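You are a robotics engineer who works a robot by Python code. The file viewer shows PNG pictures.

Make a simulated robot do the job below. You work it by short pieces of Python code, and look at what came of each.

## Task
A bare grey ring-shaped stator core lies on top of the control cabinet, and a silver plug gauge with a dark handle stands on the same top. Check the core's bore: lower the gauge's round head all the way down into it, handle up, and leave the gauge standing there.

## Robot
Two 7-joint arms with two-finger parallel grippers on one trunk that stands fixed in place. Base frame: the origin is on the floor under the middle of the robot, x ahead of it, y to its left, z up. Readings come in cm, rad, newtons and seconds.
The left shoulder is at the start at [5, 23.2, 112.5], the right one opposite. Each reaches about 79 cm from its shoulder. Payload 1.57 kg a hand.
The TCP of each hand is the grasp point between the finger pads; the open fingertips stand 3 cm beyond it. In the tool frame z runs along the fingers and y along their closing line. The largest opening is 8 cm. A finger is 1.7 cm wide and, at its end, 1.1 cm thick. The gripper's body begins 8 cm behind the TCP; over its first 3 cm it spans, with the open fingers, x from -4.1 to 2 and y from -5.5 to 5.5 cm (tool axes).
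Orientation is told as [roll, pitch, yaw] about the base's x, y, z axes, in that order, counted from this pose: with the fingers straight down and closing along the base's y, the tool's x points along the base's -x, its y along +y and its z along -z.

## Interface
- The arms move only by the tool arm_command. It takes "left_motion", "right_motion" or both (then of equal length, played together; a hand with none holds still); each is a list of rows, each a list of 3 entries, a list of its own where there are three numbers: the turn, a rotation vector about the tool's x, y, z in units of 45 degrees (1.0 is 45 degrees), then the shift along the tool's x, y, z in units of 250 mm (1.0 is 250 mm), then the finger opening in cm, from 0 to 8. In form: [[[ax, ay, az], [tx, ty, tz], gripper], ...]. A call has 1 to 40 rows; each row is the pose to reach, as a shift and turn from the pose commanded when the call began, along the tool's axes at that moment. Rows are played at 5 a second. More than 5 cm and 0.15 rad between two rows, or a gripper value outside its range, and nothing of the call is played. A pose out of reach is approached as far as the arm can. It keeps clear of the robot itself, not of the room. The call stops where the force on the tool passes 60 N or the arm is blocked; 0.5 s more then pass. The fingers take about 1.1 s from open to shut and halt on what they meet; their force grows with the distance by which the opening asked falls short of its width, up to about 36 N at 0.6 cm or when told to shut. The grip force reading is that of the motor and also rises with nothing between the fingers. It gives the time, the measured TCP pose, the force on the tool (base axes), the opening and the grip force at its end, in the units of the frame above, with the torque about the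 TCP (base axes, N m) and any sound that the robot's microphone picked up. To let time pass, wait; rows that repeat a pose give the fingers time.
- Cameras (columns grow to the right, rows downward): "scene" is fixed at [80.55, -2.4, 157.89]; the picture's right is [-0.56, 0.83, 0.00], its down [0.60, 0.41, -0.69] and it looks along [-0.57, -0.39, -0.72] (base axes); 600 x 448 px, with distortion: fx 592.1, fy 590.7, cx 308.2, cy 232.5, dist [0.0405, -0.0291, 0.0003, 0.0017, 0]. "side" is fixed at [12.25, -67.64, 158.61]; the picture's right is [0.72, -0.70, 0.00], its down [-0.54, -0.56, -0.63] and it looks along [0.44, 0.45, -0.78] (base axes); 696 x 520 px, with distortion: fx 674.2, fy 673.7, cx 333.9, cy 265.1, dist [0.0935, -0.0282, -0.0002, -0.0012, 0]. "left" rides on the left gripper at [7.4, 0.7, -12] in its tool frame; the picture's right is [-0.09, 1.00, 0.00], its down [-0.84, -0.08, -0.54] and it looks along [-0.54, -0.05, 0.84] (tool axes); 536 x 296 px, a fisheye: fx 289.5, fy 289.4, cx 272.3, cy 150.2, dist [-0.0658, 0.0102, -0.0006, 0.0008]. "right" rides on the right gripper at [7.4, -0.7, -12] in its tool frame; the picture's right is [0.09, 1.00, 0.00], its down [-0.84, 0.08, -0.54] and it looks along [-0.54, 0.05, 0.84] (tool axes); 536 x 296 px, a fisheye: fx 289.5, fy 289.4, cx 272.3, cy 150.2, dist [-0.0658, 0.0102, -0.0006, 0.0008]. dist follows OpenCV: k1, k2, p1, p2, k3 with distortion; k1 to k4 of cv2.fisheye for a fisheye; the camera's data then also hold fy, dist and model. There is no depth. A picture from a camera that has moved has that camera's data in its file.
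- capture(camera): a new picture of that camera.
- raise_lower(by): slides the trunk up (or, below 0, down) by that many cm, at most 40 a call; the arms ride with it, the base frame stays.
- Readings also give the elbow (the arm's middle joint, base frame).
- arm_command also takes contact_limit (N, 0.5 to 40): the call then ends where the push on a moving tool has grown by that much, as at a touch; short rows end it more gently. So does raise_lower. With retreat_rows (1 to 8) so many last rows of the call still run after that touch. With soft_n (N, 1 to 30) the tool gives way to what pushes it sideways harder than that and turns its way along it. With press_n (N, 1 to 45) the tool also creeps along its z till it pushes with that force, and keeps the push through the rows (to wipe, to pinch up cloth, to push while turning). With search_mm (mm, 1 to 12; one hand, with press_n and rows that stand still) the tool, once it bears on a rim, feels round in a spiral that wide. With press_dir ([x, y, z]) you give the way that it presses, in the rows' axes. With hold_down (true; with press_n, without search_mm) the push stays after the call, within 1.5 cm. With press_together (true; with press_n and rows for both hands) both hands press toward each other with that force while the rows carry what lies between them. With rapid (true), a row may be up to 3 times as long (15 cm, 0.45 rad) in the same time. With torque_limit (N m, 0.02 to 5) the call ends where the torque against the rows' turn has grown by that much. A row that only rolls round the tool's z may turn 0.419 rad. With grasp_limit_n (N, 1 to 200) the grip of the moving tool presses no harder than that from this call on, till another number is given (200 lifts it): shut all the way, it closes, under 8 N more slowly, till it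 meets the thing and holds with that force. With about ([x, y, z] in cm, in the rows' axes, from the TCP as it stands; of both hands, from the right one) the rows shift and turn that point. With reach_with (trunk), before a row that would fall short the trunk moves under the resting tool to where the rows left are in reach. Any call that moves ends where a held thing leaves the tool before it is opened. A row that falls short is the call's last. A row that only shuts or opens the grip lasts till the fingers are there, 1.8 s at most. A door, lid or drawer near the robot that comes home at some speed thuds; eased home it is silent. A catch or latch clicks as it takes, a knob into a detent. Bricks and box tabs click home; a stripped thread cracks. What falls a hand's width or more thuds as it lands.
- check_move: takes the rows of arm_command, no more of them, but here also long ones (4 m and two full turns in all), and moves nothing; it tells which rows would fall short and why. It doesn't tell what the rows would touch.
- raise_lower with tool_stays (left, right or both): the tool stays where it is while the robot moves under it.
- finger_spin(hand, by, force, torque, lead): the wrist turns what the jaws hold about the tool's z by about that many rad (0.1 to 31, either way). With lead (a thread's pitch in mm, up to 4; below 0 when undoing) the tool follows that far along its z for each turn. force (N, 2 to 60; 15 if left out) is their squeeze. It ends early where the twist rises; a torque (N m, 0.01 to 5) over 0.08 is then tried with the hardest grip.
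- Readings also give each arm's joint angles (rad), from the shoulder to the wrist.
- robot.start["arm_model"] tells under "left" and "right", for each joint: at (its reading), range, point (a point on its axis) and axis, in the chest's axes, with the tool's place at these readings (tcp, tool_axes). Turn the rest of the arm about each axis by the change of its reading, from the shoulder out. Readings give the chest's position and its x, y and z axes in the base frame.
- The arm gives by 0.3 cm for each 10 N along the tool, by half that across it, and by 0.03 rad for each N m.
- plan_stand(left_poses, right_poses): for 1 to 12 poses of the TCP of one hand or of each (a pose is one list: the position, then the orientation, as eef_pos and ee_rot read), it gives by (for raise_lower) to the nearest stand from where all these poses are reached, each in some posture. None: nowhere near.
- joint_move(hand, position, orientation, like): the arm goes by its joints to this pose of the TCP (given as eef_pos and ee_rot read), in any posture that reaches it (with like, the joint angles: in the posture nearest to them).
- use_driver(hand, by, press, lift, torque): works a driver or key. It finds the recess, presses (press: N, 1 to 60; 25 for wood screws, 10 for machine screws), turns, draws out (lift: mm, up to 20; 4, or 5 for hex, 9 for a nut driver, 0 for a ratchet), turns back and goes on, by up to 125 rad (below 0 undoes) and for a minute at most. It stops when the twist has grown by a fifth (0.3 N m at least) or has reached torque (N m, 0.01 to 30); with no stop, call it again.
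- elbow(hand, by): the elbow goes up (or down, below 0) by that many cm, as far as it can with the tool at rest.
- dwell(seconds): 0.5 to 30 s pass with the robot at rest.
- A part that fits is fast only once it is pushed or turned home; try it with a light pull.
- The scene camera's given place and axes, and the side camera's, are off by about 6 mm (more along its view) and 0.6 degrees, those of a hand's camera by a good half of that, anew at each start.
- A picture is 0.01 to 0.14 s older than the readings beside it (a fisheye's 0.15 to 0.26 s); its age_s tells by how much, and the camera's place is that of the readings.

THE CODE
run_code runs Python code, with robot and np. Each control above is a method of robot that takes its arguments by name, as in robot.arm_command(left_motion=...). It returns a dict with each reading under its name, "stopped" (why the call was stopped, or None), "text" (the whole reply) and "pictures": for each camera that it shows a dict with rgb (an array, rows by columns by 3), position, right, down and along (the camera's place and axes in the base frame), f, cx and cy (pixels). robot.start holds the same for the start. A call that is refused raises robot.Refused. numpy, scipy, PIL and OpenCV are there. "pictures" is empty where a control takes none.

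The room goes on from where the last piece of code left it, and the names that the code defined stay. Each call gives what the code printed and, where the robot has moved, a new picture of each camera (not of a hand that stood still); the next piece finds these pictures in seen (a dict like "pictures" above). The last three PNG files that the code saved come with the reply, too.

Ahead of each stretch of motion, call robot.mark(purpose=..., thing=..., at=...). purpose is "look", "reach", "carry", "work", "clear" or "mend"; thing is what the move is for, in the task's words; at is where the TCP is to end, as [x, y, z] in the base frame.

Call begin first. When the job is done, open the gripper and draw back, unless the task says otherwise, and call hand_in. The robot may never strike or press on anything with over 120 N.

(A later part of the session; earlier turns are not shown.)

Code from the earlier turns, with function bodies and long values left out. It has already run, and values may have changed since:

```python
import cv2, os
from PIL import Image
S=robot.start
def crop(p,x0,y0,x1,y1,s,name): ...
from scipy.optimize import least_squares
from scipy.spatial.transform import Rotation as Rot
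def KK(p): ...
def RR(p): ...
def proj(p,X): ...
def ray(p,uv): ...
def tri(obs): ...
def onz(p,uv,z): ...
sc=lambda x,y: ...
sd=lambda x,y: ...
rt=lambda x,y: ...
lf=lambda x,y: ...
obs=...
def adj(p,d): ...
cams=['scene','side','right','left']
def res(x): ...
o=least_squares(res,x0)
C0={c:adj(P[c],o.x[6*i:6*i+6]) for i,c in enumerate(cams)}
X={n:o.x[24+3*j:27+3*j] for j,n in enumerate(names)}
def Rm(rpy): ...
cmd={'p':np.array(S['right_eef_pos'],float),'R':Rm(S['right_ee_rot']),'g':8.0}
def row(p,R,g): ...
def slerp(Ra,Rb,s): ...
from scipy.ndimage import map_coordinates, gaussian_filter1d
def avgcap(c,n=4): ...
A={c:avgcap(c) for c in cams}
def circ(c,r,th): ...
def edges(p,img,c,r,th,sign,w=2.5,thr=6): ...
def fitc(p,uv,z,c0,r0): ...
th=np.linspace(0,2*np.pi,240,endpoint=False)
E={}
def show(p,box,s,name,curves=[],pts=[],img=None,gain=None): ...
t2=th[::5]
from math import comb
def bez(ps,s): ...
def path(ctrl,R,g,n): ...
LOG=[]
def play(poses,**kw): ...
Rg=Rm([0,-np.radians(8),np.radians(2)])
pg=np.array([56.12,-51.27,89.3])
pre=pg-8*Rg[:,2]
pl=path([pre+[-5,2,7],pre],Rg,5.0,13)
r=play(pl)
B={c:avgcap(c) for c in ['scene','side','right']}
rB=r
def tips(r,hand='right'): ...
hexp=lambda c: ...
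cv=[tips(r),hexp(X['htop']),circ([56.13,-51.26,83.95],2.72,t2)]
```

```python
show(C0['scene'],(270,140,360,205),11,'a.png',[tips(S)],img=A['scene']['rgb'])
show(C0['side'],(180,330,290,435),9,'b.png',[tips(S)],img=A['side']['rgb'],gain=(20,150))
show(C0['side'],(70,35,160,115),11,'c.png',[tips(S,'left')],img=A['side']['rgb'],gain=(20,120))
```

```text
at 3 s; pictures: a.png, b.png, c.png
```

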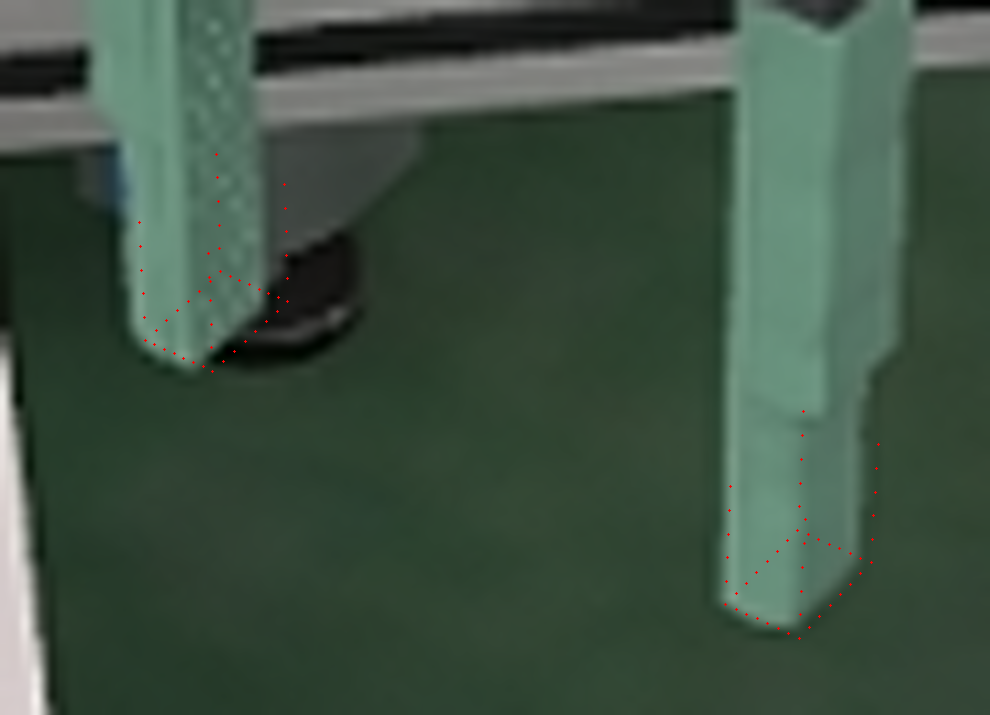

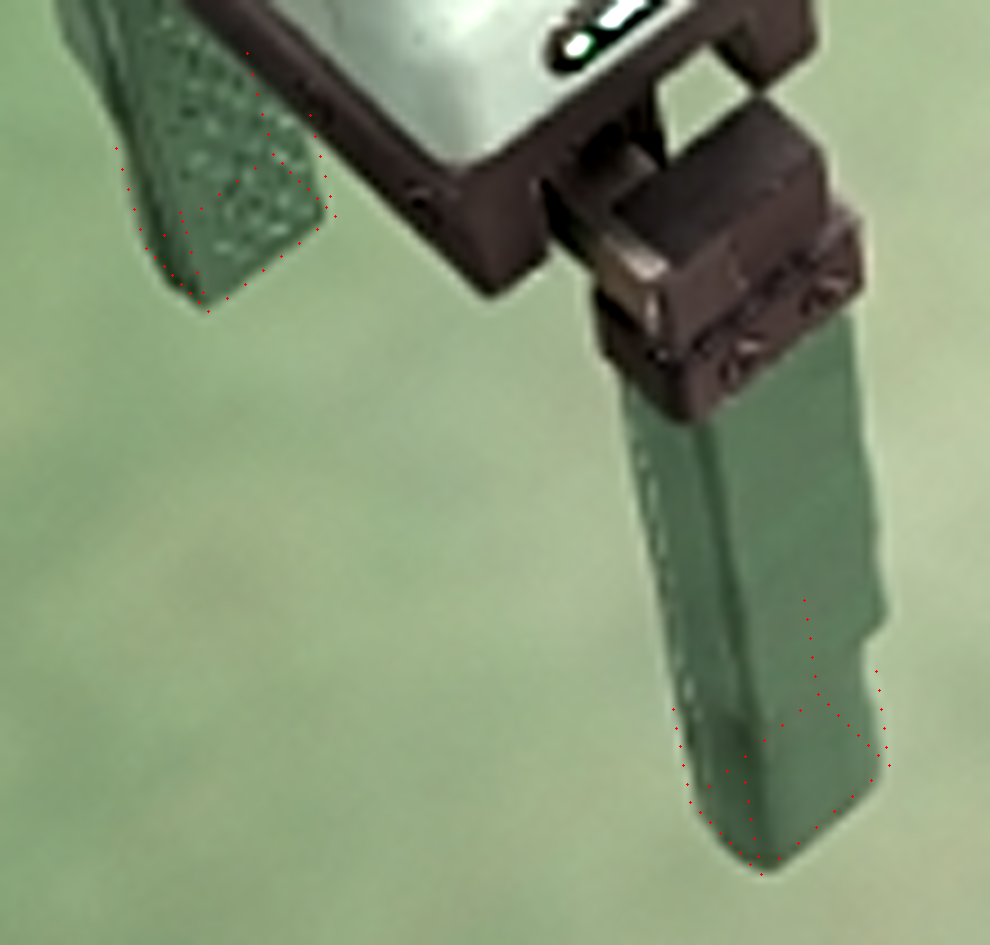

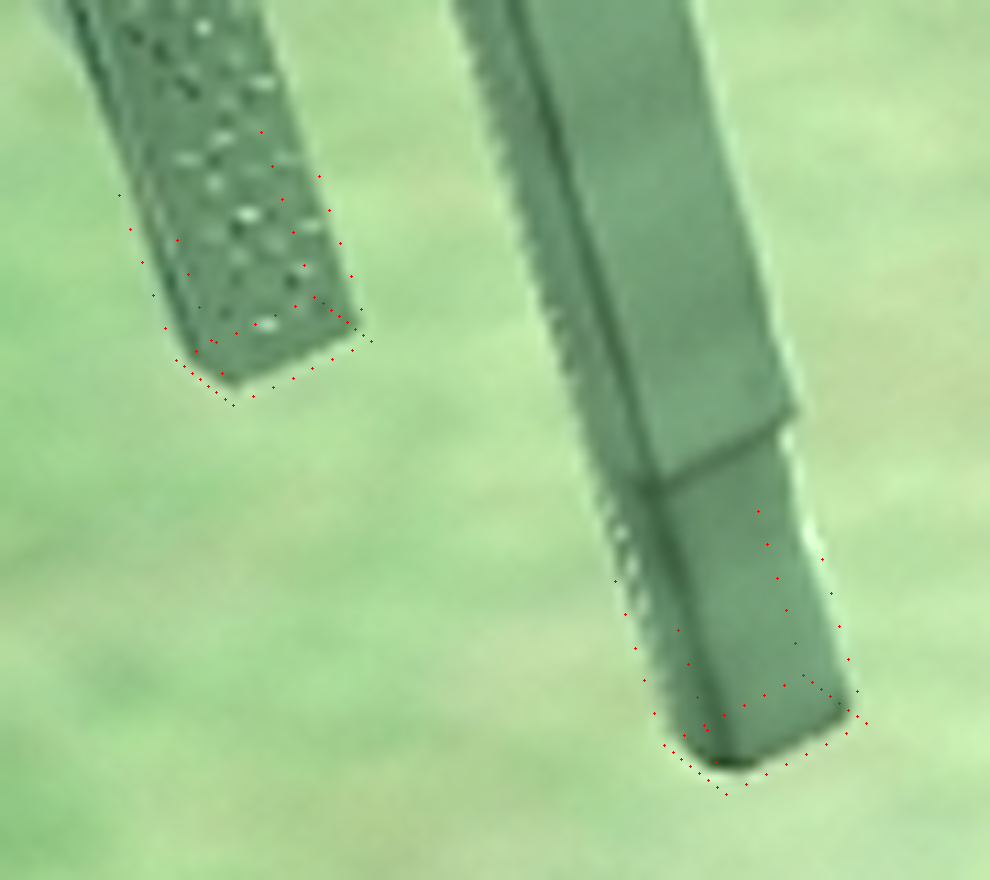

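```python
def un(box,s): return lambda x,y:np.array([box[0]+(x+.5)/s-.5,box[1]+(y+.5)/s-.5])
def adjc(p,d):
    q=dict(p);R=RR(p);q['position']=p['position']+d[:3]@R
    q['right'],q['down'],q['along']=Rot.from_rotvec(d[3:]).as_matrix()@R;return q
V={'scene':('scene',A['scene']),'side':('side',A['side']),'right':('right',A['right']),'left':('left',A['left']),'rB':('right',B['right'])}
ua,ub,uc=un((195,5),6),un((460,300),8),un((70,250),8)
va,vb,vc=un((270,140),11),un((180,330),9),un((70,35),11)
# view, reading, hand, finger sign, x sign, uv
TO=[('rB',rB,'right',-1,1,ua(243,588)),('rB',rB,'right',1,1,ua(763,636)),('rB',rB,'right',1,-1,ua(735,777)),
('scene',rB,'right',-1,-1,uc(236,360)),('scene',rB,'right',-1,1,uc(306,305)),('side',rB,'right',-1,1,ub(522,475)),
('scene',S,'right',-1,-1,va(195,371)),('scene',S,'right',-1,1,va(267,304)),('scene',S,'right',1,-1,va(720,604)),
('side',S,'right',1,1,vb(206,310)),('side',S,'right',1,-1,vb(325,220)),('side',S,'right',-1,1,vb(694,806)),
('side',S,'left',1,1,vc(232,389)),('side',S,'left',1,-1,vc(362,330)),
('right',S,'right',1,1,rt(1032,318)),('right',S,'right',1,-1,rt(1003,432))]
PO={k:dict(v) for k,v in obs.items() if k not in('core','head')}
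PO['htop']['rB']=ua(495,633);PO['htop']['side']=un((455,330),10)(537,155);PO['corner2']['rB']=(206,206)
del PO['corner2']['rB']
pB=dict(B['right']);uv=edges(pB,pB['rgb'],np.array([56.13,-51.14,83.95]),2.7,th,-1,thr=4);x,e,ok=fitc(pB,uv,83.95,[56.1,-51.2],2.7);print(x,e,ok.sum());E['rB','head']=uv[ok]
CO=[(v,n,uv[::3]) for (v,n),uv in E.items() if not(v=='left' and n!='outer')]
pn=['core','head','htop','screw','corner','corner2']
sig={'scene':(0.45,0.007),'side':(0.45,0.007),'right':(0.25,0.004),'left':(0.25,0.004)}
def unpack(x):
    Dd={c:x[6*i:6*i+6] for i,c in enumerate(cams)};Xp={n:x[24+3*j:27+3*j] for j,n in enumerate(pn)}
    return Dd,Xp,x[42:44],x[44:]
def res2(x):
    Dd,Xp,f,rad=unpack(x);r=[];Cv={v:adjc(p,Dd[c]) for v,(c,p) in V.items()}
    for c in cams: r+=list(Dd[c][:3]/sig[c][0]/[1,1,1.6])+list(Dd[c][3:]/sig[c][1])
    r+=[(f[0]-.8)/.1,(f[1]-3)/.15]+list((Xp['head'][:2]-Xp['htop'][:2])/.02)+[(Xp['corner'][2]-Xp['corner2'][2])/.02]
    for v,rd,h,s,sx,uv in TO:
        q=np.array(rd[h+'_eef_pos'])+Rm(rd[h+'_ee_rot'])@[sx*f[0],s*rd[h+'_grip_width']/2,f[1]]
        r+=list((proj(Cv[v],q)[0]-uv)/.8)
    for n in PO:
        for v,uv in PO[n].items(): r+=list((proj(Cv[v],Xp[n])[0]-uv)/(1. if 'corner' in n else .5))
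    for k,(v,n,uv) in enumerate(CO):
        c=Xp['head' if n=='head' else 'core'];h=onz(Cv[v],uv,c[2])
        sg=0.25*np.linalg.norm(c-Cv[v]['position'])/Cv[v]['f']*np.sqrt(len(uv)/2)*(2 if v=='left' or (v,n)==('scene','head') else 1)
        r+=list((np.linalg.norm(h-c,axis=1)-rad[k])/sg)
    return np.array(r)
xx=np.r_[np.zeros(24),np.concatenate([X[n] for n in pn]),.8,3,[{'outer':5.6,'inner':2.8,'head':2.72}[n] for v,n,u in CO]]
o2=least_squares(res2,xx,x_scale='jac');Dd,Xp,f,rad=unpack(o2.x)
sdv=np.sqrt(np.diag(np.linalg.inv(o2.jac.T@o2.jac)))
for c in cams:print(c,np.round(Dd[c],3))
for j,n in enumerate(pn):print(n,np.round(Xp[n],2),np.round(sdv[24+3*j:27+3*j],2))
print(f,[(v,n,round(q,3)) for (v,n,u),q in zip(CO,rad)]);print(np.round(o2.fun[29:29+32+28],1))
```

```text
[ 56.16483925 -51.1349024    2.71651634] 0.008990092304814734 199
scene [-0.319 -0.032  0.69   0.004  0.009 -0.005]
side [-0.125 -0.232  0.617 -0.    -0.002  0.   ]
right [-0.184 -0.026 -0.226  0.     0.001 -0.004]
left [ 0.169 -0.124 -0.09   0.001 -0.001 -0.005]
core [ 37.1  -47.09  84.86] [0.04 0.04 0.16]
head [ 55.88 -51.33  84.38] [0.05 0.03 0.17]
htop [ 55.87 -51.31  92.83] [0.05 0.03 0.15]
screw [ 33.8  -41.72  79.9 ] [0.06 0.06 0.18]
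corner [ 52.31 -24.03  79.42] [0.11 0.1  0.22]
corner2 [ 85.49 -61.56  79.42] [0.24 0.14 0.22]
[0.79128597 2.95105227] [('scene', 'outer', np.float64(5.584)), ('scene', 'inner', np.float64(2.762)), ('scene', 'head', np.float64(2.847)), ('side', 'outer', np.float64(5.573)), ('side', 'inner', np.float64(2.792)), ('side', 'head', np.float64(2.699)), ('right', 'outer', np.float64(5.598)), ('right', 'inner', np.float64(2.724)), ('left', 'outer', np.float64(5.649)), ('rB', 'head', np.float64(2.682))]
[ 1.4 -0.6 -0.9 -1.8 -0.4 -1.8  0.9 -0.6  1.2 -0.6 -1.9 -0.5  0.6 -0.1
  0.4  0.  -0.2 -0.3  0.9 -0.   0.8  0.1  0.4 -0.5 -0.2  0.2 -0.3  0.1
 -1.1  2.4 -0.4  2.3 -0.8  1.3  0.2  0.4 -1.2 -0.  -0.6  0.3  0.6  0.3
 -0.2 -0.  -0.8  0.4  0.  -0.2 -0.1 -0.6  0.3  0.   0.2 -0.5  0.8  0.7
  0.1 -0.   0.1 -0.3]
at 3 s; pictures: none, as the robot has not moved
```

```python
pg=np.array([55.95,-51.28,89.25])
robot.mark(purpose='reach',thing='plug gauge',at=[float(v) for v in pg])
pl=path([pg],Rg,3.6,7)+[(pg,Rg,0.0)]
r=play(pl);rG=r
```

```text
clock: 4.7
left_eef_pos: [41.02, -2.0, 113.06]
left_ee_rot: [-0.001, -0.001, 0.0]
left_wrist_force: [0.5, 0.5, -0.1]
left_ft_torque: [0.03, 0.0, 0.0]
left_grip_width: 7.98
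left_grasp_force: 0.0
left_joint angles: [1.929, 0.059, -1.3, 1.272, -1.295, 1.941, -1.827]
left_elbow: [32.5, 23.0, 123.37]
right_eef_pos: [55.63, -51.27, 90.67]
right_ee_rot: [-0.002, -0.141, 0.038]
right_wrist_force: [-0.1, 0.0, -0.3]
right_ft_torque: [-0.02, -0.02, 0.02]
right_grip_width: 3.65
right_grasp_force: 0.1
right_joint angles: [-1.164, 2.531, 0.091, 0.747, 2.871, -1.066, -0.476]
right_elbow: [27.95, -39.86, 120.1]
right hand out of reach, approached as far as the arm can: row 6 (row 6: joint 1, 2, 5 at its end (1 is at the shoulder); short by 0.9 cm and 0.0 rad)
right joints allow a turn about the tool's z of: [3.316, -2.443]
trunk travel left (down, up): [-29.3, 15.0]
chest position: [-0.1, 0.09, 112.46]
chest axes: [[1.0, 0.0, 0.0002], [0.0, 1.0, 0.0001], [-0.0002, -0.0001, 1.0]]
at 5 s; pictures: scene, right, side
```

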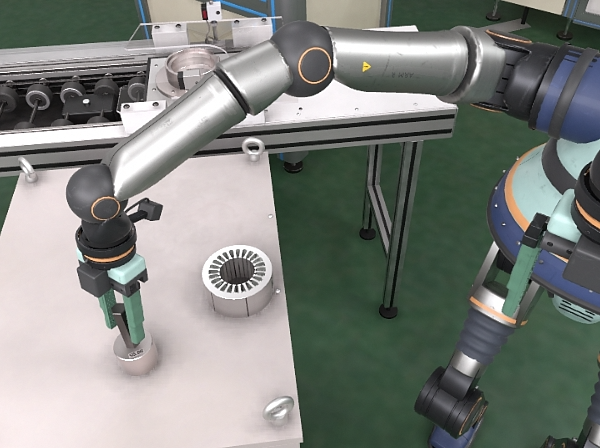

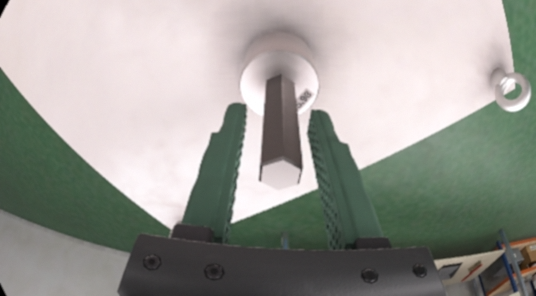

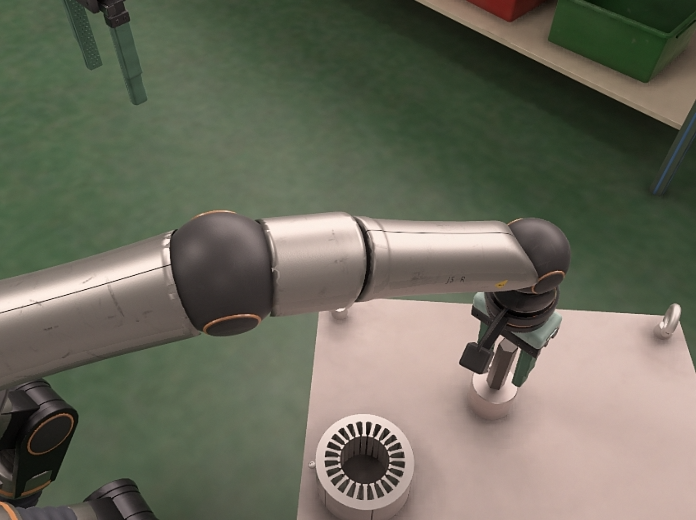

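```python
print(r['stopped'])
cmd['p']=np.array(r['right_eef_pos'],float);cmd['R']=Rm(r['right_ee_rot']);cmd['g']=3.65
p=cmd['p'].copy();Rc=cmd['R']
print(robot.check_move(right_motion=[row(p,Rc,0)])['text'])
print(robot.check_move(right_motion=[row(p+[.2,0,0],Rc,0)])['text'])
pl=path([p+[0,0,10],[40,-47.7,101],[36.9,-47.1,98]],Rc,0,14)+[(np.array([36.9,-47.1,z]),Rc,0) for z in np.arange(97,88,-1.)]
print(robot.check_move(right_motion=[row(*q) for q in pl])['text'])
Cc=avgcap('right');rC=r
q=adjc(Cc,Dd['right'])
uv=edges(q,q['rgb'],Xp['head'],2.69,th,-1,thr=3);x,e,ok=fitc(q,uv,Xp['head'][2],Xp['head'],2.7);print(x,e,ok.sum());E['rC','head']=uv[ok]
show(q,(195,15,365,200),5,'a.png',[tips(r),hexp(Xp['htop']),circ(Xp['head'],2.69,t2),circ([*Xp['head'][:2],79.8],2.69,t2)])
```

```text
None
every row is in reach
every row is in reach
every row is in reach
[ 55.7112617  -51.29512096   2.65372388] 0.014953819051406914 158
at 5 s; pictures: scene, side, a.png
```

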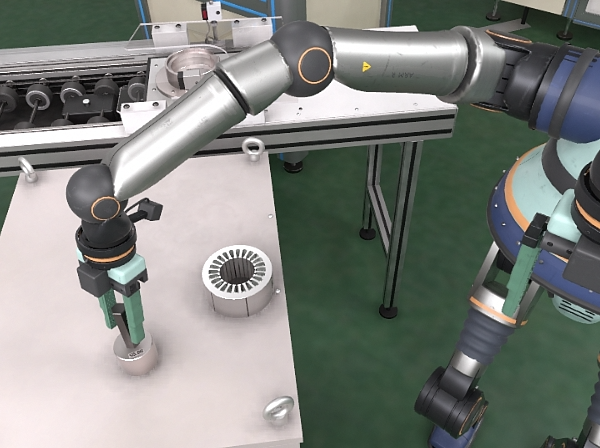

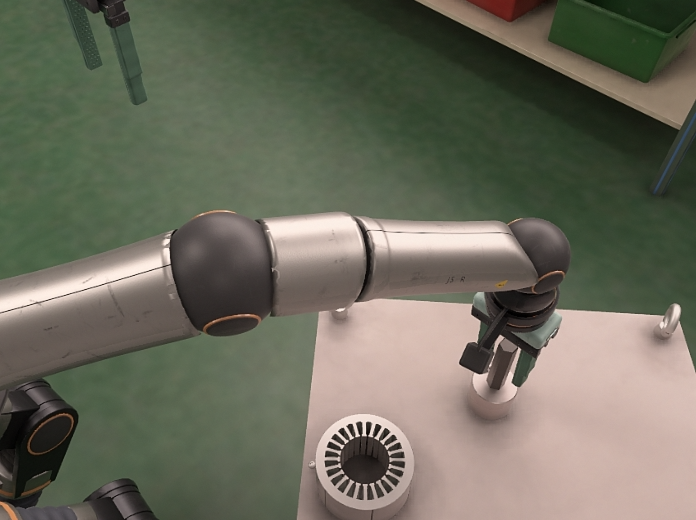

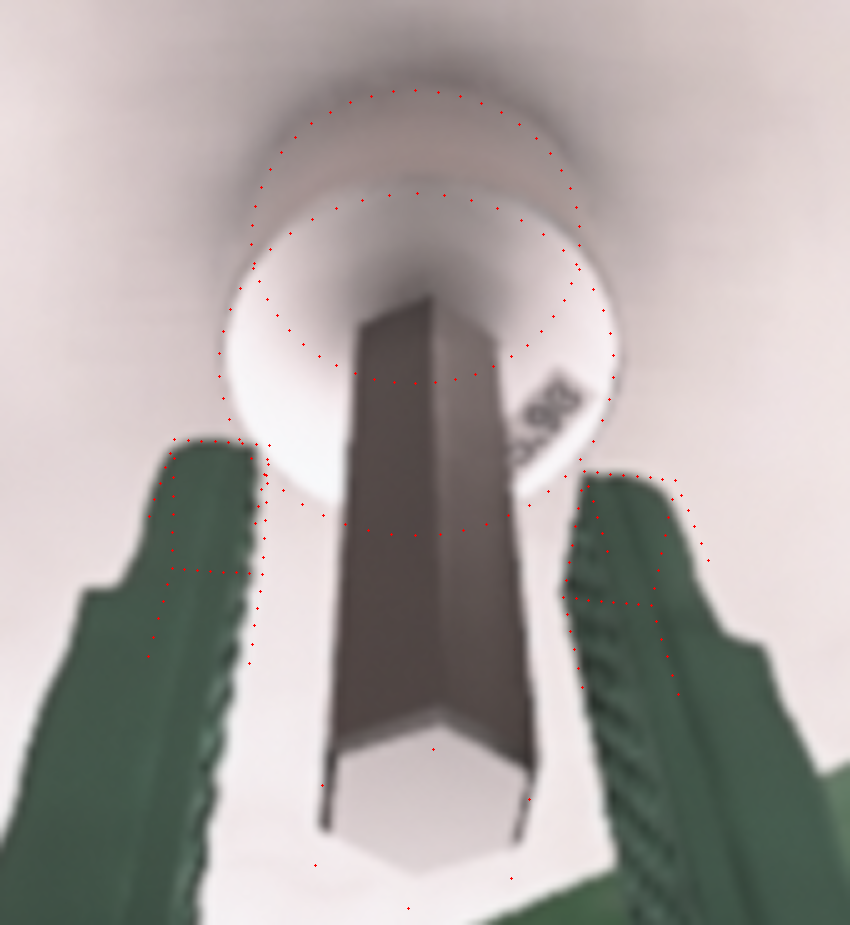

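```python
robot.mark(purpose='reach',thing='plug gauge',at=[float(v) for v in p])
r=play([(p,Rc,0.0)]);rG=r
G={c:avgcap(c) for c in ['scene','side','right']}
q=adjc(G['right'],Dd['right'])
show(q,(195,15,365,200),5,'a.png',[tips(r),hexp(Xp['htop']),circ(Xp['head'],2.69,t2),circ([*Xp['head'][:2],79.8],2.69,t2)])
```

```text
clock: 5.2
left_eef_pos: [41.04, -1.98, 113.04]
left_ee_rot: [-0.001, -0.001, 0.0]
left_wrist_force: [-0.2, -0.8, -0.3]
left_mean force: [-0.02, -0.27, 0.39]
left_ft_torque: [0.05, -0.01, 0.02]
left_grip_width: 7.98
left_grasp_force: 0.1
left_joint angles: [1.929, 0.059, -1.3, 1.272, -1.295, 1.941, -1.827]
left_elbow: [32.5, 23.0, 123.37]
right_eef_pos: [55.66, -51.31, 90.61]
right_ee_rot: [-0.001, -0.141, 0.038]
right_wrist_force: [-0.5, 1.3, 0.8]
right_mean force: [0.2, 0.45, 0.13]
right_ft_torque: [0.13, 0.12, 0.04]
right_grip_width: 2.19
right_grasp_force: 36.3
right_joint angles: [-1.164, 2.529, 0.094, 0.749, 2.868, -1.065, -0.475]
right_elbow: [27.95, -39.86, 120.1]
right joints allow a turn about the tool's z of: [3.316, -2.443]
trunk travel left (down, up): [-29.3, 15.0]
chest position: [-0.08, 0.1, 112.46]
chest axes: [[1.0, 0.0, 0.0], [0.0, 1.0, 0.0], [0.0, 0.0, 1.0]]
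at 5 s; pictures: scene, right, side, a.png
```

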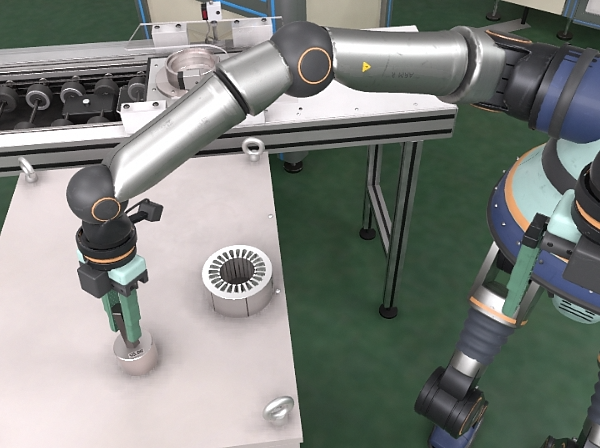

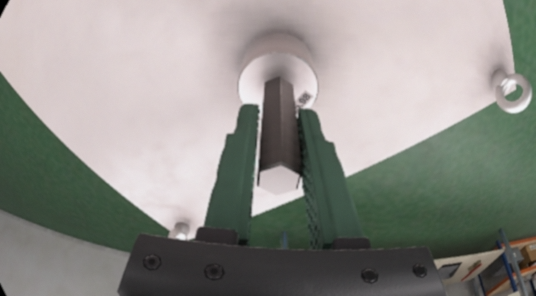

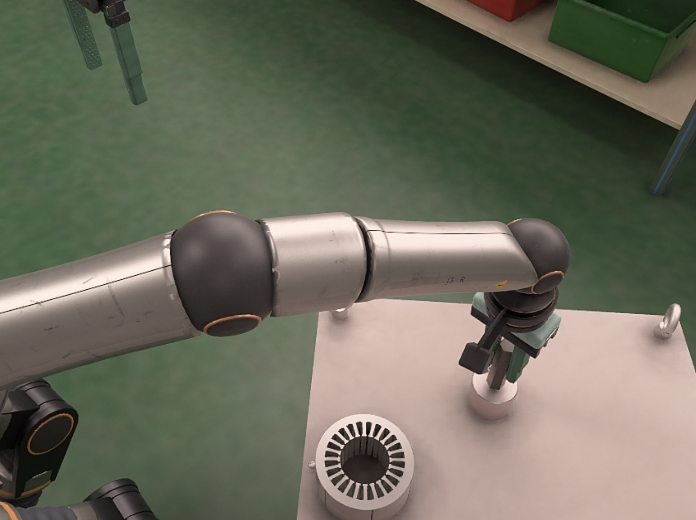

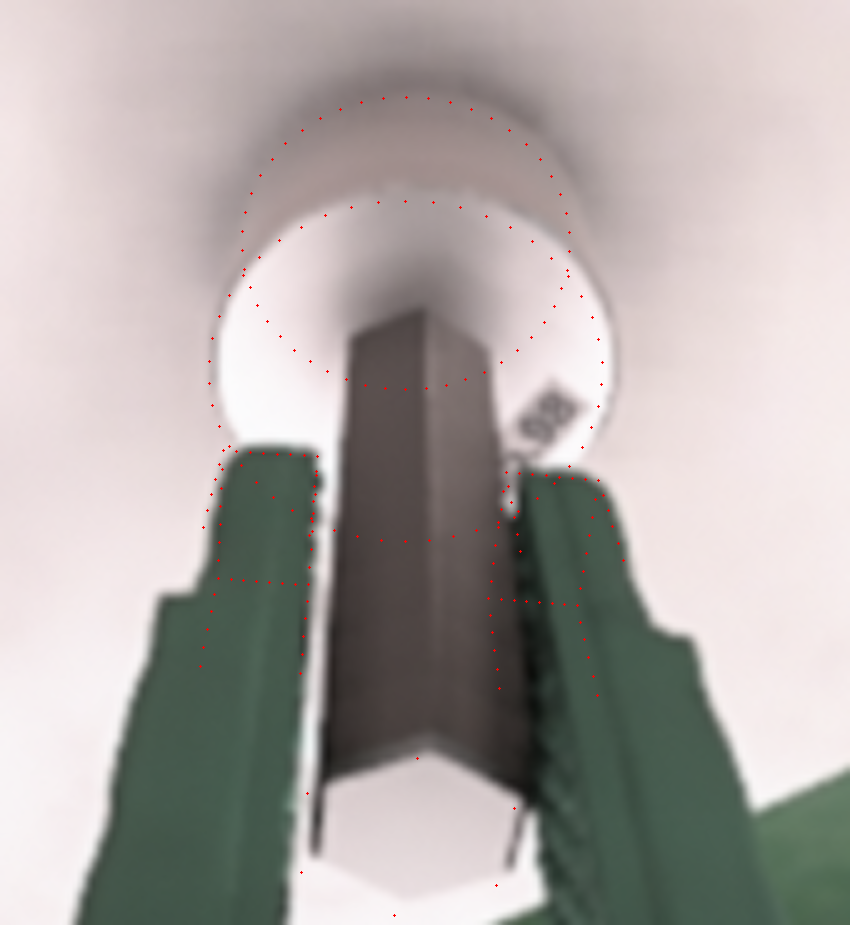

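```python
c=robot.capture(camera='right');print(c['text']);print(c.keys())
q=adjc(c['pictures']['right'],Dd['right']);print(q['age_s'])
show(q,(195,15,365,260),4,'a.png')
show(G['side'],(450,320,550,425),9,'b.png')
show(G['scene'],(85,275,170,380),9,'c.png')
```

```text
taken
dict_keys(['stopped', 'text', 'taken', 'pictures'])
0.206
at 5 s; pictures: a.png, b.png, c.png
```

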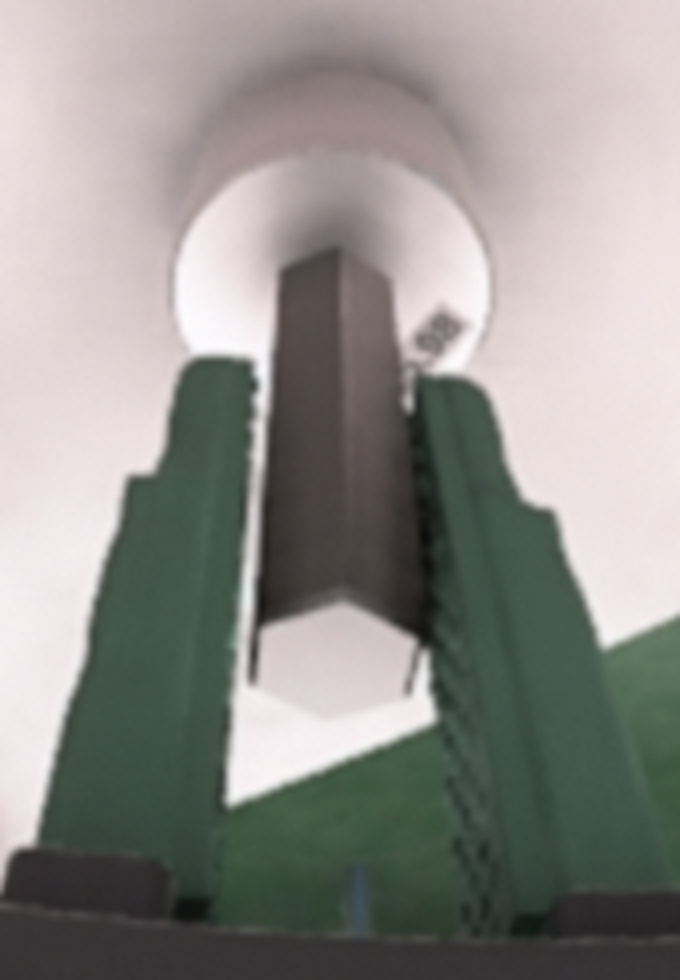

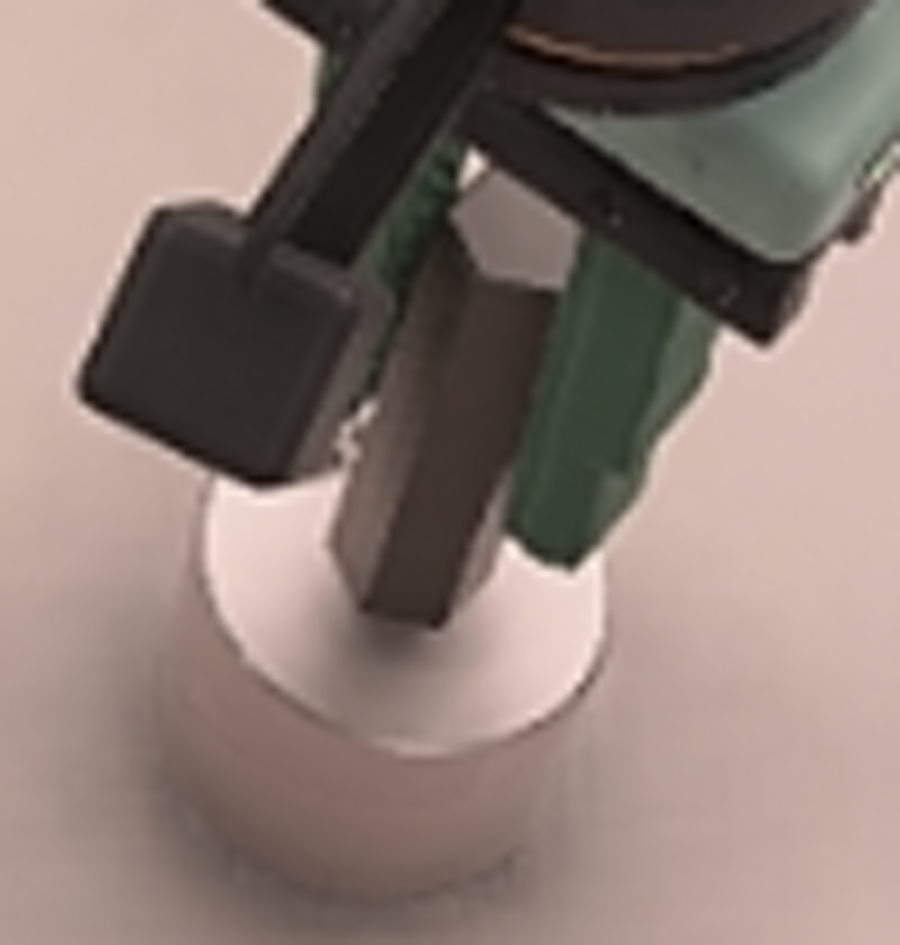

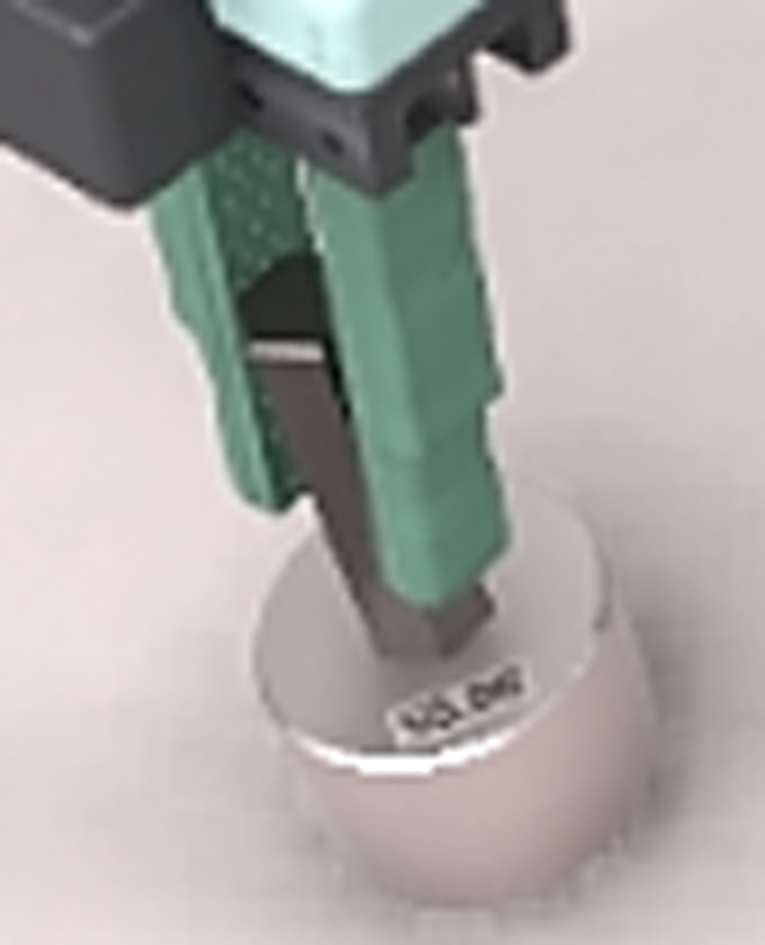

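```python
r=robot.dwell(seconds=0.5);rG=r
print('\n'.join(l for l in r['text'].split('\n') if not l.startswith('left')))
G={c:avgcap(c) for c in ['scene','side','right']}
q=adjc(G['right'],Dd['right'])
show(q,(195,15,365,260),4,'a.png')
```

```text
clock: 5.7
right_eef_pos: [55.66, -51.32, 90.61]
right_ee_rot: [-0.001, -0.141, 0.038]
right_wrist_force: [-1.4, 0.9, -0.2]
right_mean force: [-0.6, 1.05, -0.04]
right_ft_torque: [-0.05, -0.01, 0.04]
right_grip_width: 2.19
right_grasp_force: 35.9
right_joint angles: [-1.164, 2.529, 0.094, 0.749, 2.866, -1.065, -0.475]
right_elbow: [27.95, -39.86, 120.1]
trunk travel left (down, up): [-29.3, 15.0]
chest position: [-0.08, 0.1, 112.46]
chest axes: [[1.0, 0.0, 0.0], [0.0, 1.0, 0.0], [0.0, 0.0, 1.0]]
at 6 s; pictures: scene, side, a.png
```

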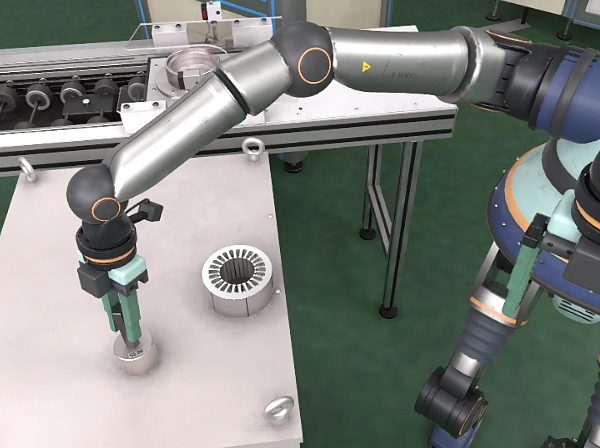

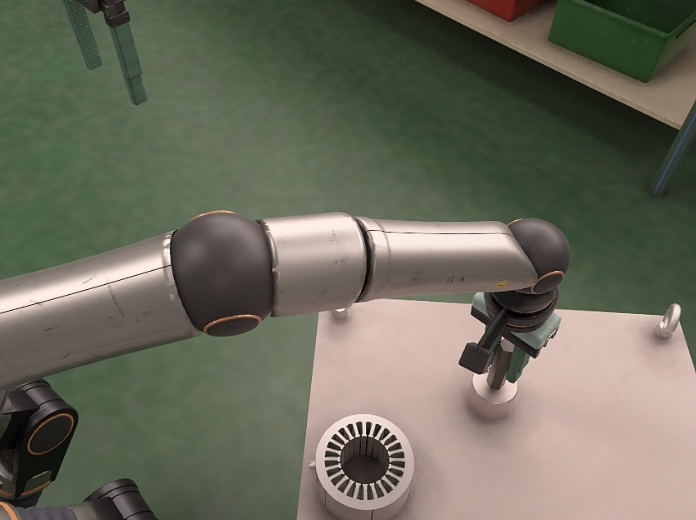

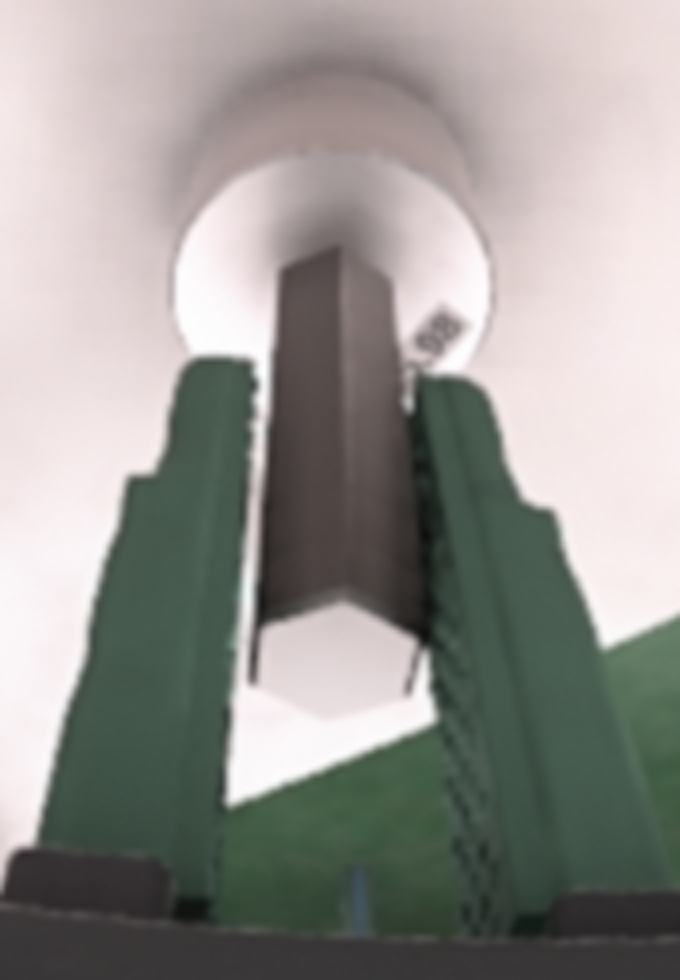

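```python
def play(poses,**kw):
    rows=[row(*q) for q in poses]
    ck=robot.check_move(right_motion=rows)['text']
    if 'every row' not in ck: print('NOT PLAYED',ck);return None
    r=robot.arm_command(right_motion=rows,**kw)
    if r['stopped'] is None and 'out of reach' not in r['text']: cmd['p'],cmd['R'],cmd['g']=np.array(poses[-1][0],float),poses[-1][1],poses[-1][2]
    else: cmd['p'],cmd['R']=np.array(r['right_eef_pos'],float),Rm(r['right_ee_rot'])
    LOG.append(r);print('\n'.join(l for l in r['text'].split('\n') if not l.startswith('left')));return r
hov=np.array([36.83,-47.11,97.1])
pl=path([cmd['p']+[0,0,9],[39.5,-47.7,100.3],hov],Rc,0,16)
for q in pl: print(np.round(q[0],1),round(np.linalg.norm(q[0][:2]-hov[:2])-8.4,1),round(q[0][2]-95.8,1))
robot.mark(purpose='carry',thing='plug gauge',at=[float(v) for v in hov])
r=play(pl);rH=r
```

```text
[ 55.6 -51.3  90.9] 10.8 -4.9
[ 55.6 -51.3  91.7] 10.8 -4.1
[ 55.3 -51.2  92.8] 10.5 -3.0
[ 54.6 -51.1  94.2] 9.8 -1.6
[ 53.5 -50.8  95.5] 8.7 -0.3
[ 51.9 -50.5  96.7] 7.1 0.9
[ 50.  -50.   97.6] 5.1 1.8
[ 48.  -49.6  98.3] 3.0 2.5
[ 45.9 -49.1  98.7] 0.8 2.9
[ 43.8 -48.6  98.9] -1.3 3.1
[ 41.8 -48.2  98.8] -3.3 3.0
[ 40.1 -47.8  98.6] -5.1 2.8
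[ 38.6 -47.5  98.2] -6.5 2.4
[ 37.6 -47.3  97.7] -7.6 1.9
[ 37.  -47.1  97.3] -8.2 1.5
[ 36.8 -47.1  97.1] -8.4 1.3
clock: 9.8
right_eef_pos: [36.72, -46.96, 97.02]
right_ee_rot: [-0.001, -0.141, 0.038]
right_wrist_force: [-0.2, 0.6, -10.1]
right_ft_torque: [-0.01, -0.01, 0.03]
right_grip_width: 2.19
right_grasp_force: 35.9
right_joint angles: [0.01, 2.117, -0.271, 1.864, 2.04, -1.065, 0.091]
right_elbow: [6.83, -48.95, 127.03]
right joints allow a turn about the tool's z of: [3.316, -3.142]
trunk travel left (down, up): [-29.3, 15.0]
chest position: [0.06, -0.05, 112.41]
chest axes: [[1.0, 0.0, -0.0006], [0.0, 1.0, 0.0007], [0.0006, -0.0007, 1.0]]
at 10 s; pictures: scene, right, side
```

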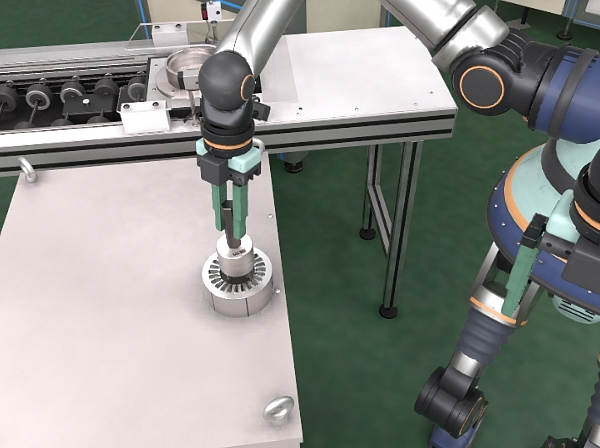

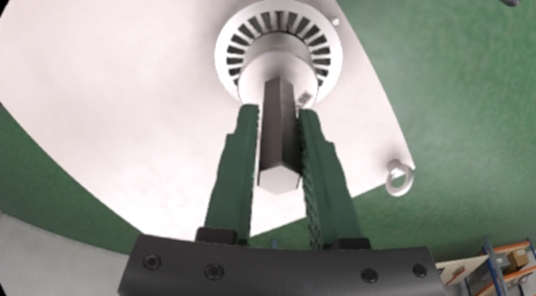

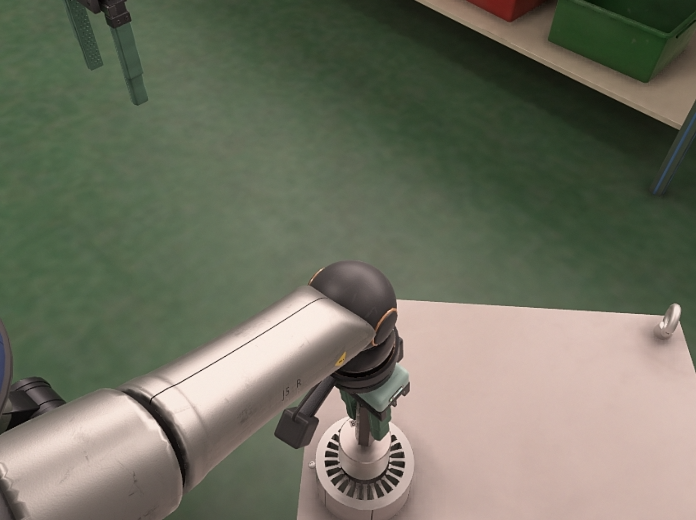

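```python
H={c:avgcap(c) for c in ['scene','side','right']}
dl=np.array(rH['right_eef_pos'])-np.array(rG['right_eef_pos'])
hh=Xp['head']+dl;print(hh,Xp['core'])
cv=[circ(hh,2.69,t2),circ(hh-[0,0,4.6],2.69,t2),circ(Xp['core'],5.58,t2)]
show(adjc(H['right'],Dd['right']),(205,0,355,130),7,'a.png',cv)
show(adjc(H['side'],Dd['side']),(310,400,420,520),9,'b.png',cv)
show(adjc(H['scene'],Dd['scene']),(195,215,280,310),11,'c.png',cv)
```

```text
[ 36.94337699 -46.96518366  90.79036754] [ 37.09685654 -47.08705689  84.86471929]
at 10 s; pictures: a.png, b.png, c.png
```

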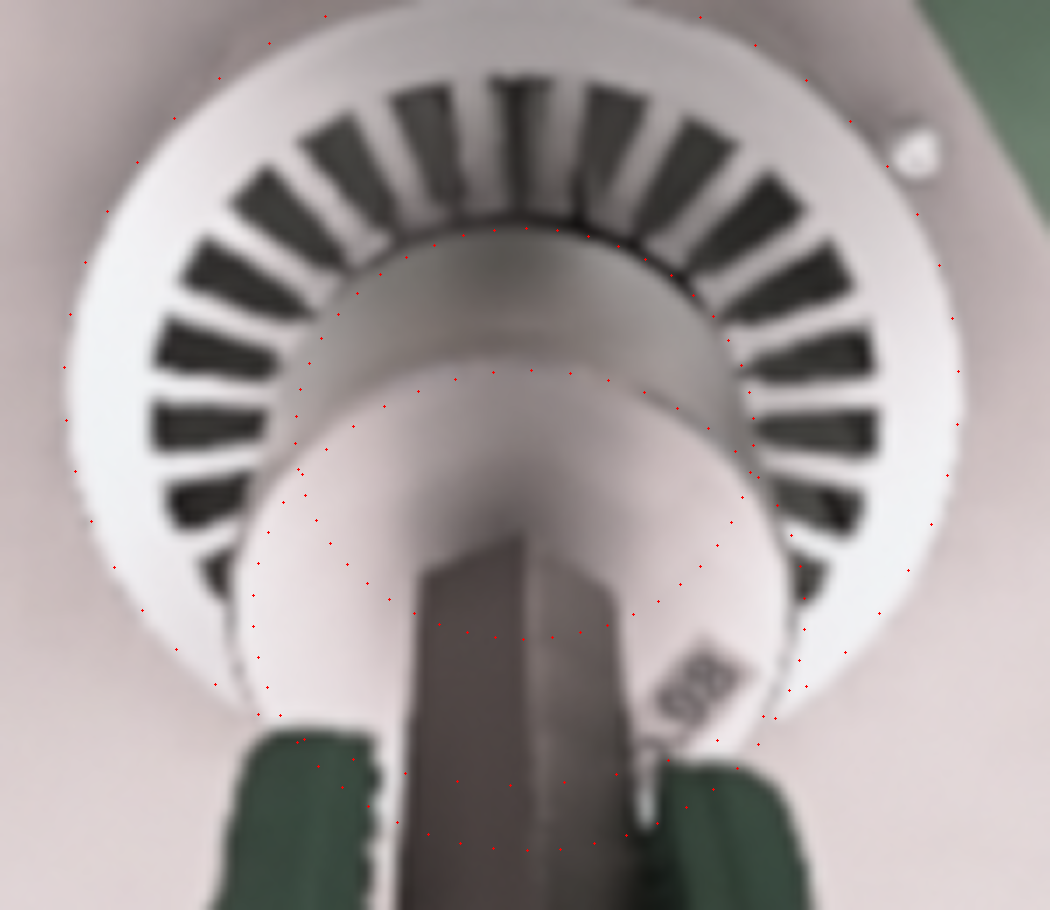

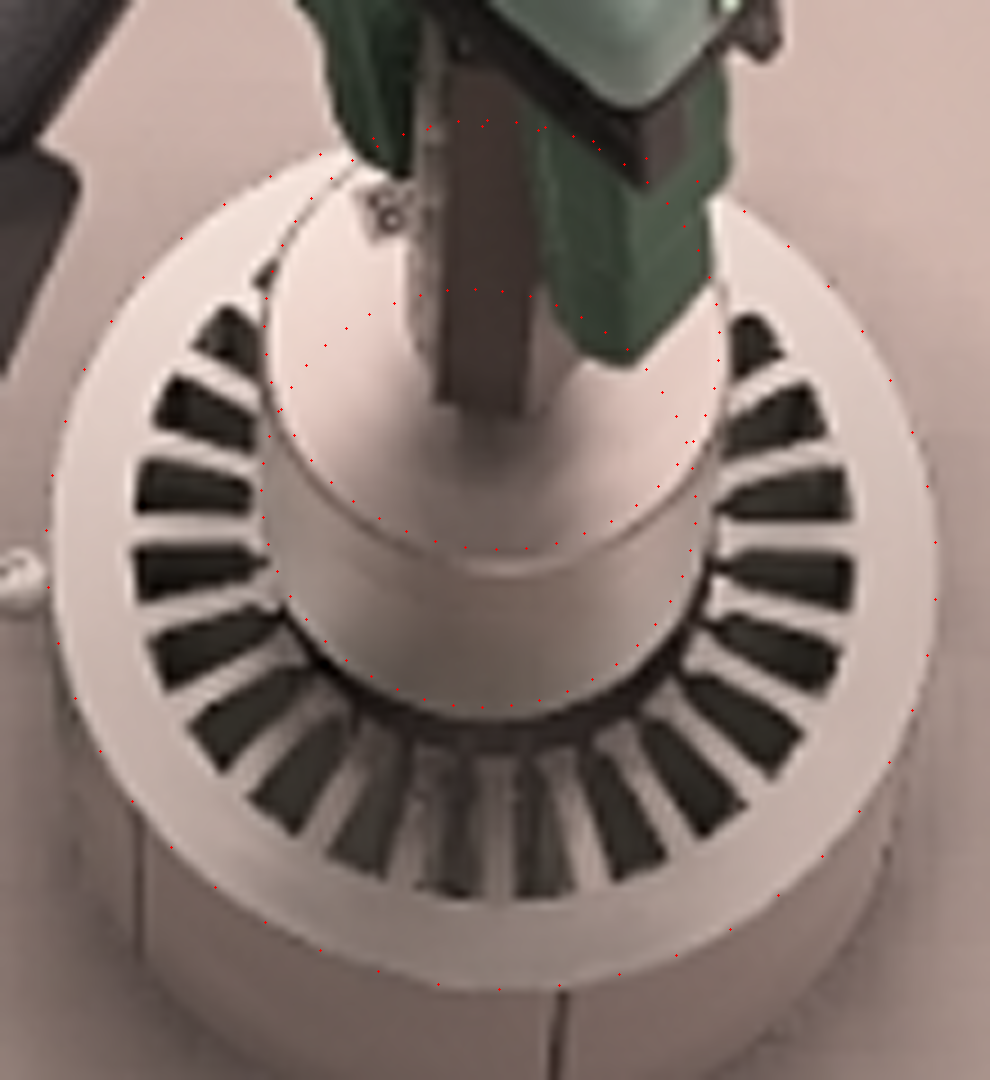

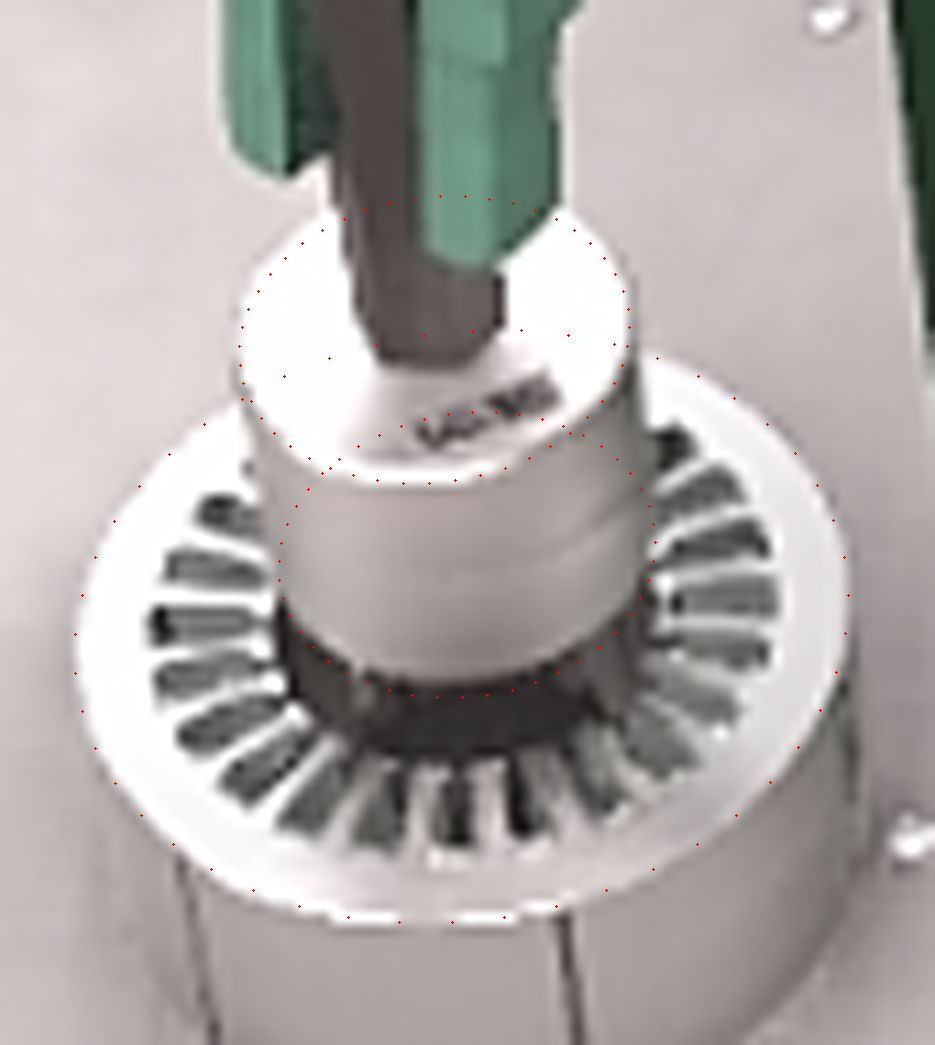

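```python
def shift(a,b,box):
    x0,y0,x1,y1=box;ga=a.mean(2);gb=b.mean(2);yy,xx=np.mgrid[y0:y1,x0:x1];t=ga[y0:y1,x0:x1]
    f=lambda v:(map_coordinates(gb,[yy+v[1],xx+v[0]],order=3)*v[2]+v[3]-t).ravel()
    return np.round(least_squares(f,[0.01,0.01,1,0.1],diff_step=None).x[:2],2)
for n,bx in [('label',(297,90,312,103)),('hbase',(262,72,296,88)),('htop',(264,158,298,176)),('finger',(226,101,250,112)),('screw',(203,262,225,282))]:
    print(n,shift(G['right']['rgb'],H['right']['rgb'],bx))
CH={c:adjc(H[c],Dd[c]) for c in H};core=Xp['core'];EH={}
for c in H:
    q=CH[c]
    uv=edges(q,q['rgb'],core,5.58,th,-1,thr=4,w=2);x,e,ok=fitc(q,uv,core[2],core,5.58);print(c,'core',np.round(x,3),round(e,3),ok.sum())
    q['position']=q['position']+np.r_[core[:2]-x[:2],0]
    az=np.arctan2(*(q['position']-core)[1::-1])
    zb=86.2
    uv=edges(q,q['rgb'],np.array([36.85,-47.1,zb]),2.69,az+np.linspace(-.9,.9,60),-1,thr=4,w=2);EH[c,'b']=uv
    uv=edges(q,q['rgb'],np.array([36.85,-47.07,90.75]),2.69,az+np.r_[np.linspace(-2.1,-.6,50),np.linspace(.6,2.1,50)],-1,thr=5,w=2);x,e,ok=fitc(q,uv,90.75,core,2.69);print(c,'top',np.round(x,3),round(e,3),ok.sum());EH[c,'t']=uv[ok]
for k,z in (('b',86.2),('t',90.75)):
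    f=lambda x:np.concatenate([np.linalg.norm(onz(CH[c],EH[c,k],x[2])-x[:3],axis=1)-x[3] for c in H])
    oo=least_squares(f,[36.9,-47.1,z,2.69],loss='cauchy',f_scale=.03);print(k,np.round(oo.x,3),np.median(abs(oo.fun)))
show(CH['right'],(205,0,355,130),7,'a.png',pts=[EH['right','b'],EH['right','t']])
show(CH['side'],(310,400,420,520),9,'b.png',pts=[EH['side','b'],EH['side','t']])
show(CH['scene'],(195,215,280,310),11,'c.png',pts=[EH['scene','b'],EH['scene','t']])
```

```text
label [-0.09 -0.11]
hbase [-0.13 -0.31]
htop [-0.27 -0.21]
finger [ 0.11 -0.14]
screw [-0.1   0.07]
scene core [ 37.115 -47.055   5.583] 0.023 187
scene top [ 36.801 -47.111   2.699] 0.03 85
side core [ 37.108 -47.104   5.571] 0.013 210
side top [ 36.885 -47.069   2.702] 0.018 94
right core [ 37.222 -47.03    5.589] 0.012 164
right top [ 36.849 -47.168   2.69 ] 0.006 83
b [ 36.825 -47.139  86.407   2.734] 0.013031133484004087
t [ 36.812 -47.138  90.838   2.697] 0.027944476335363344
at 10 s; pictures: a.png, b.png, c.png
```

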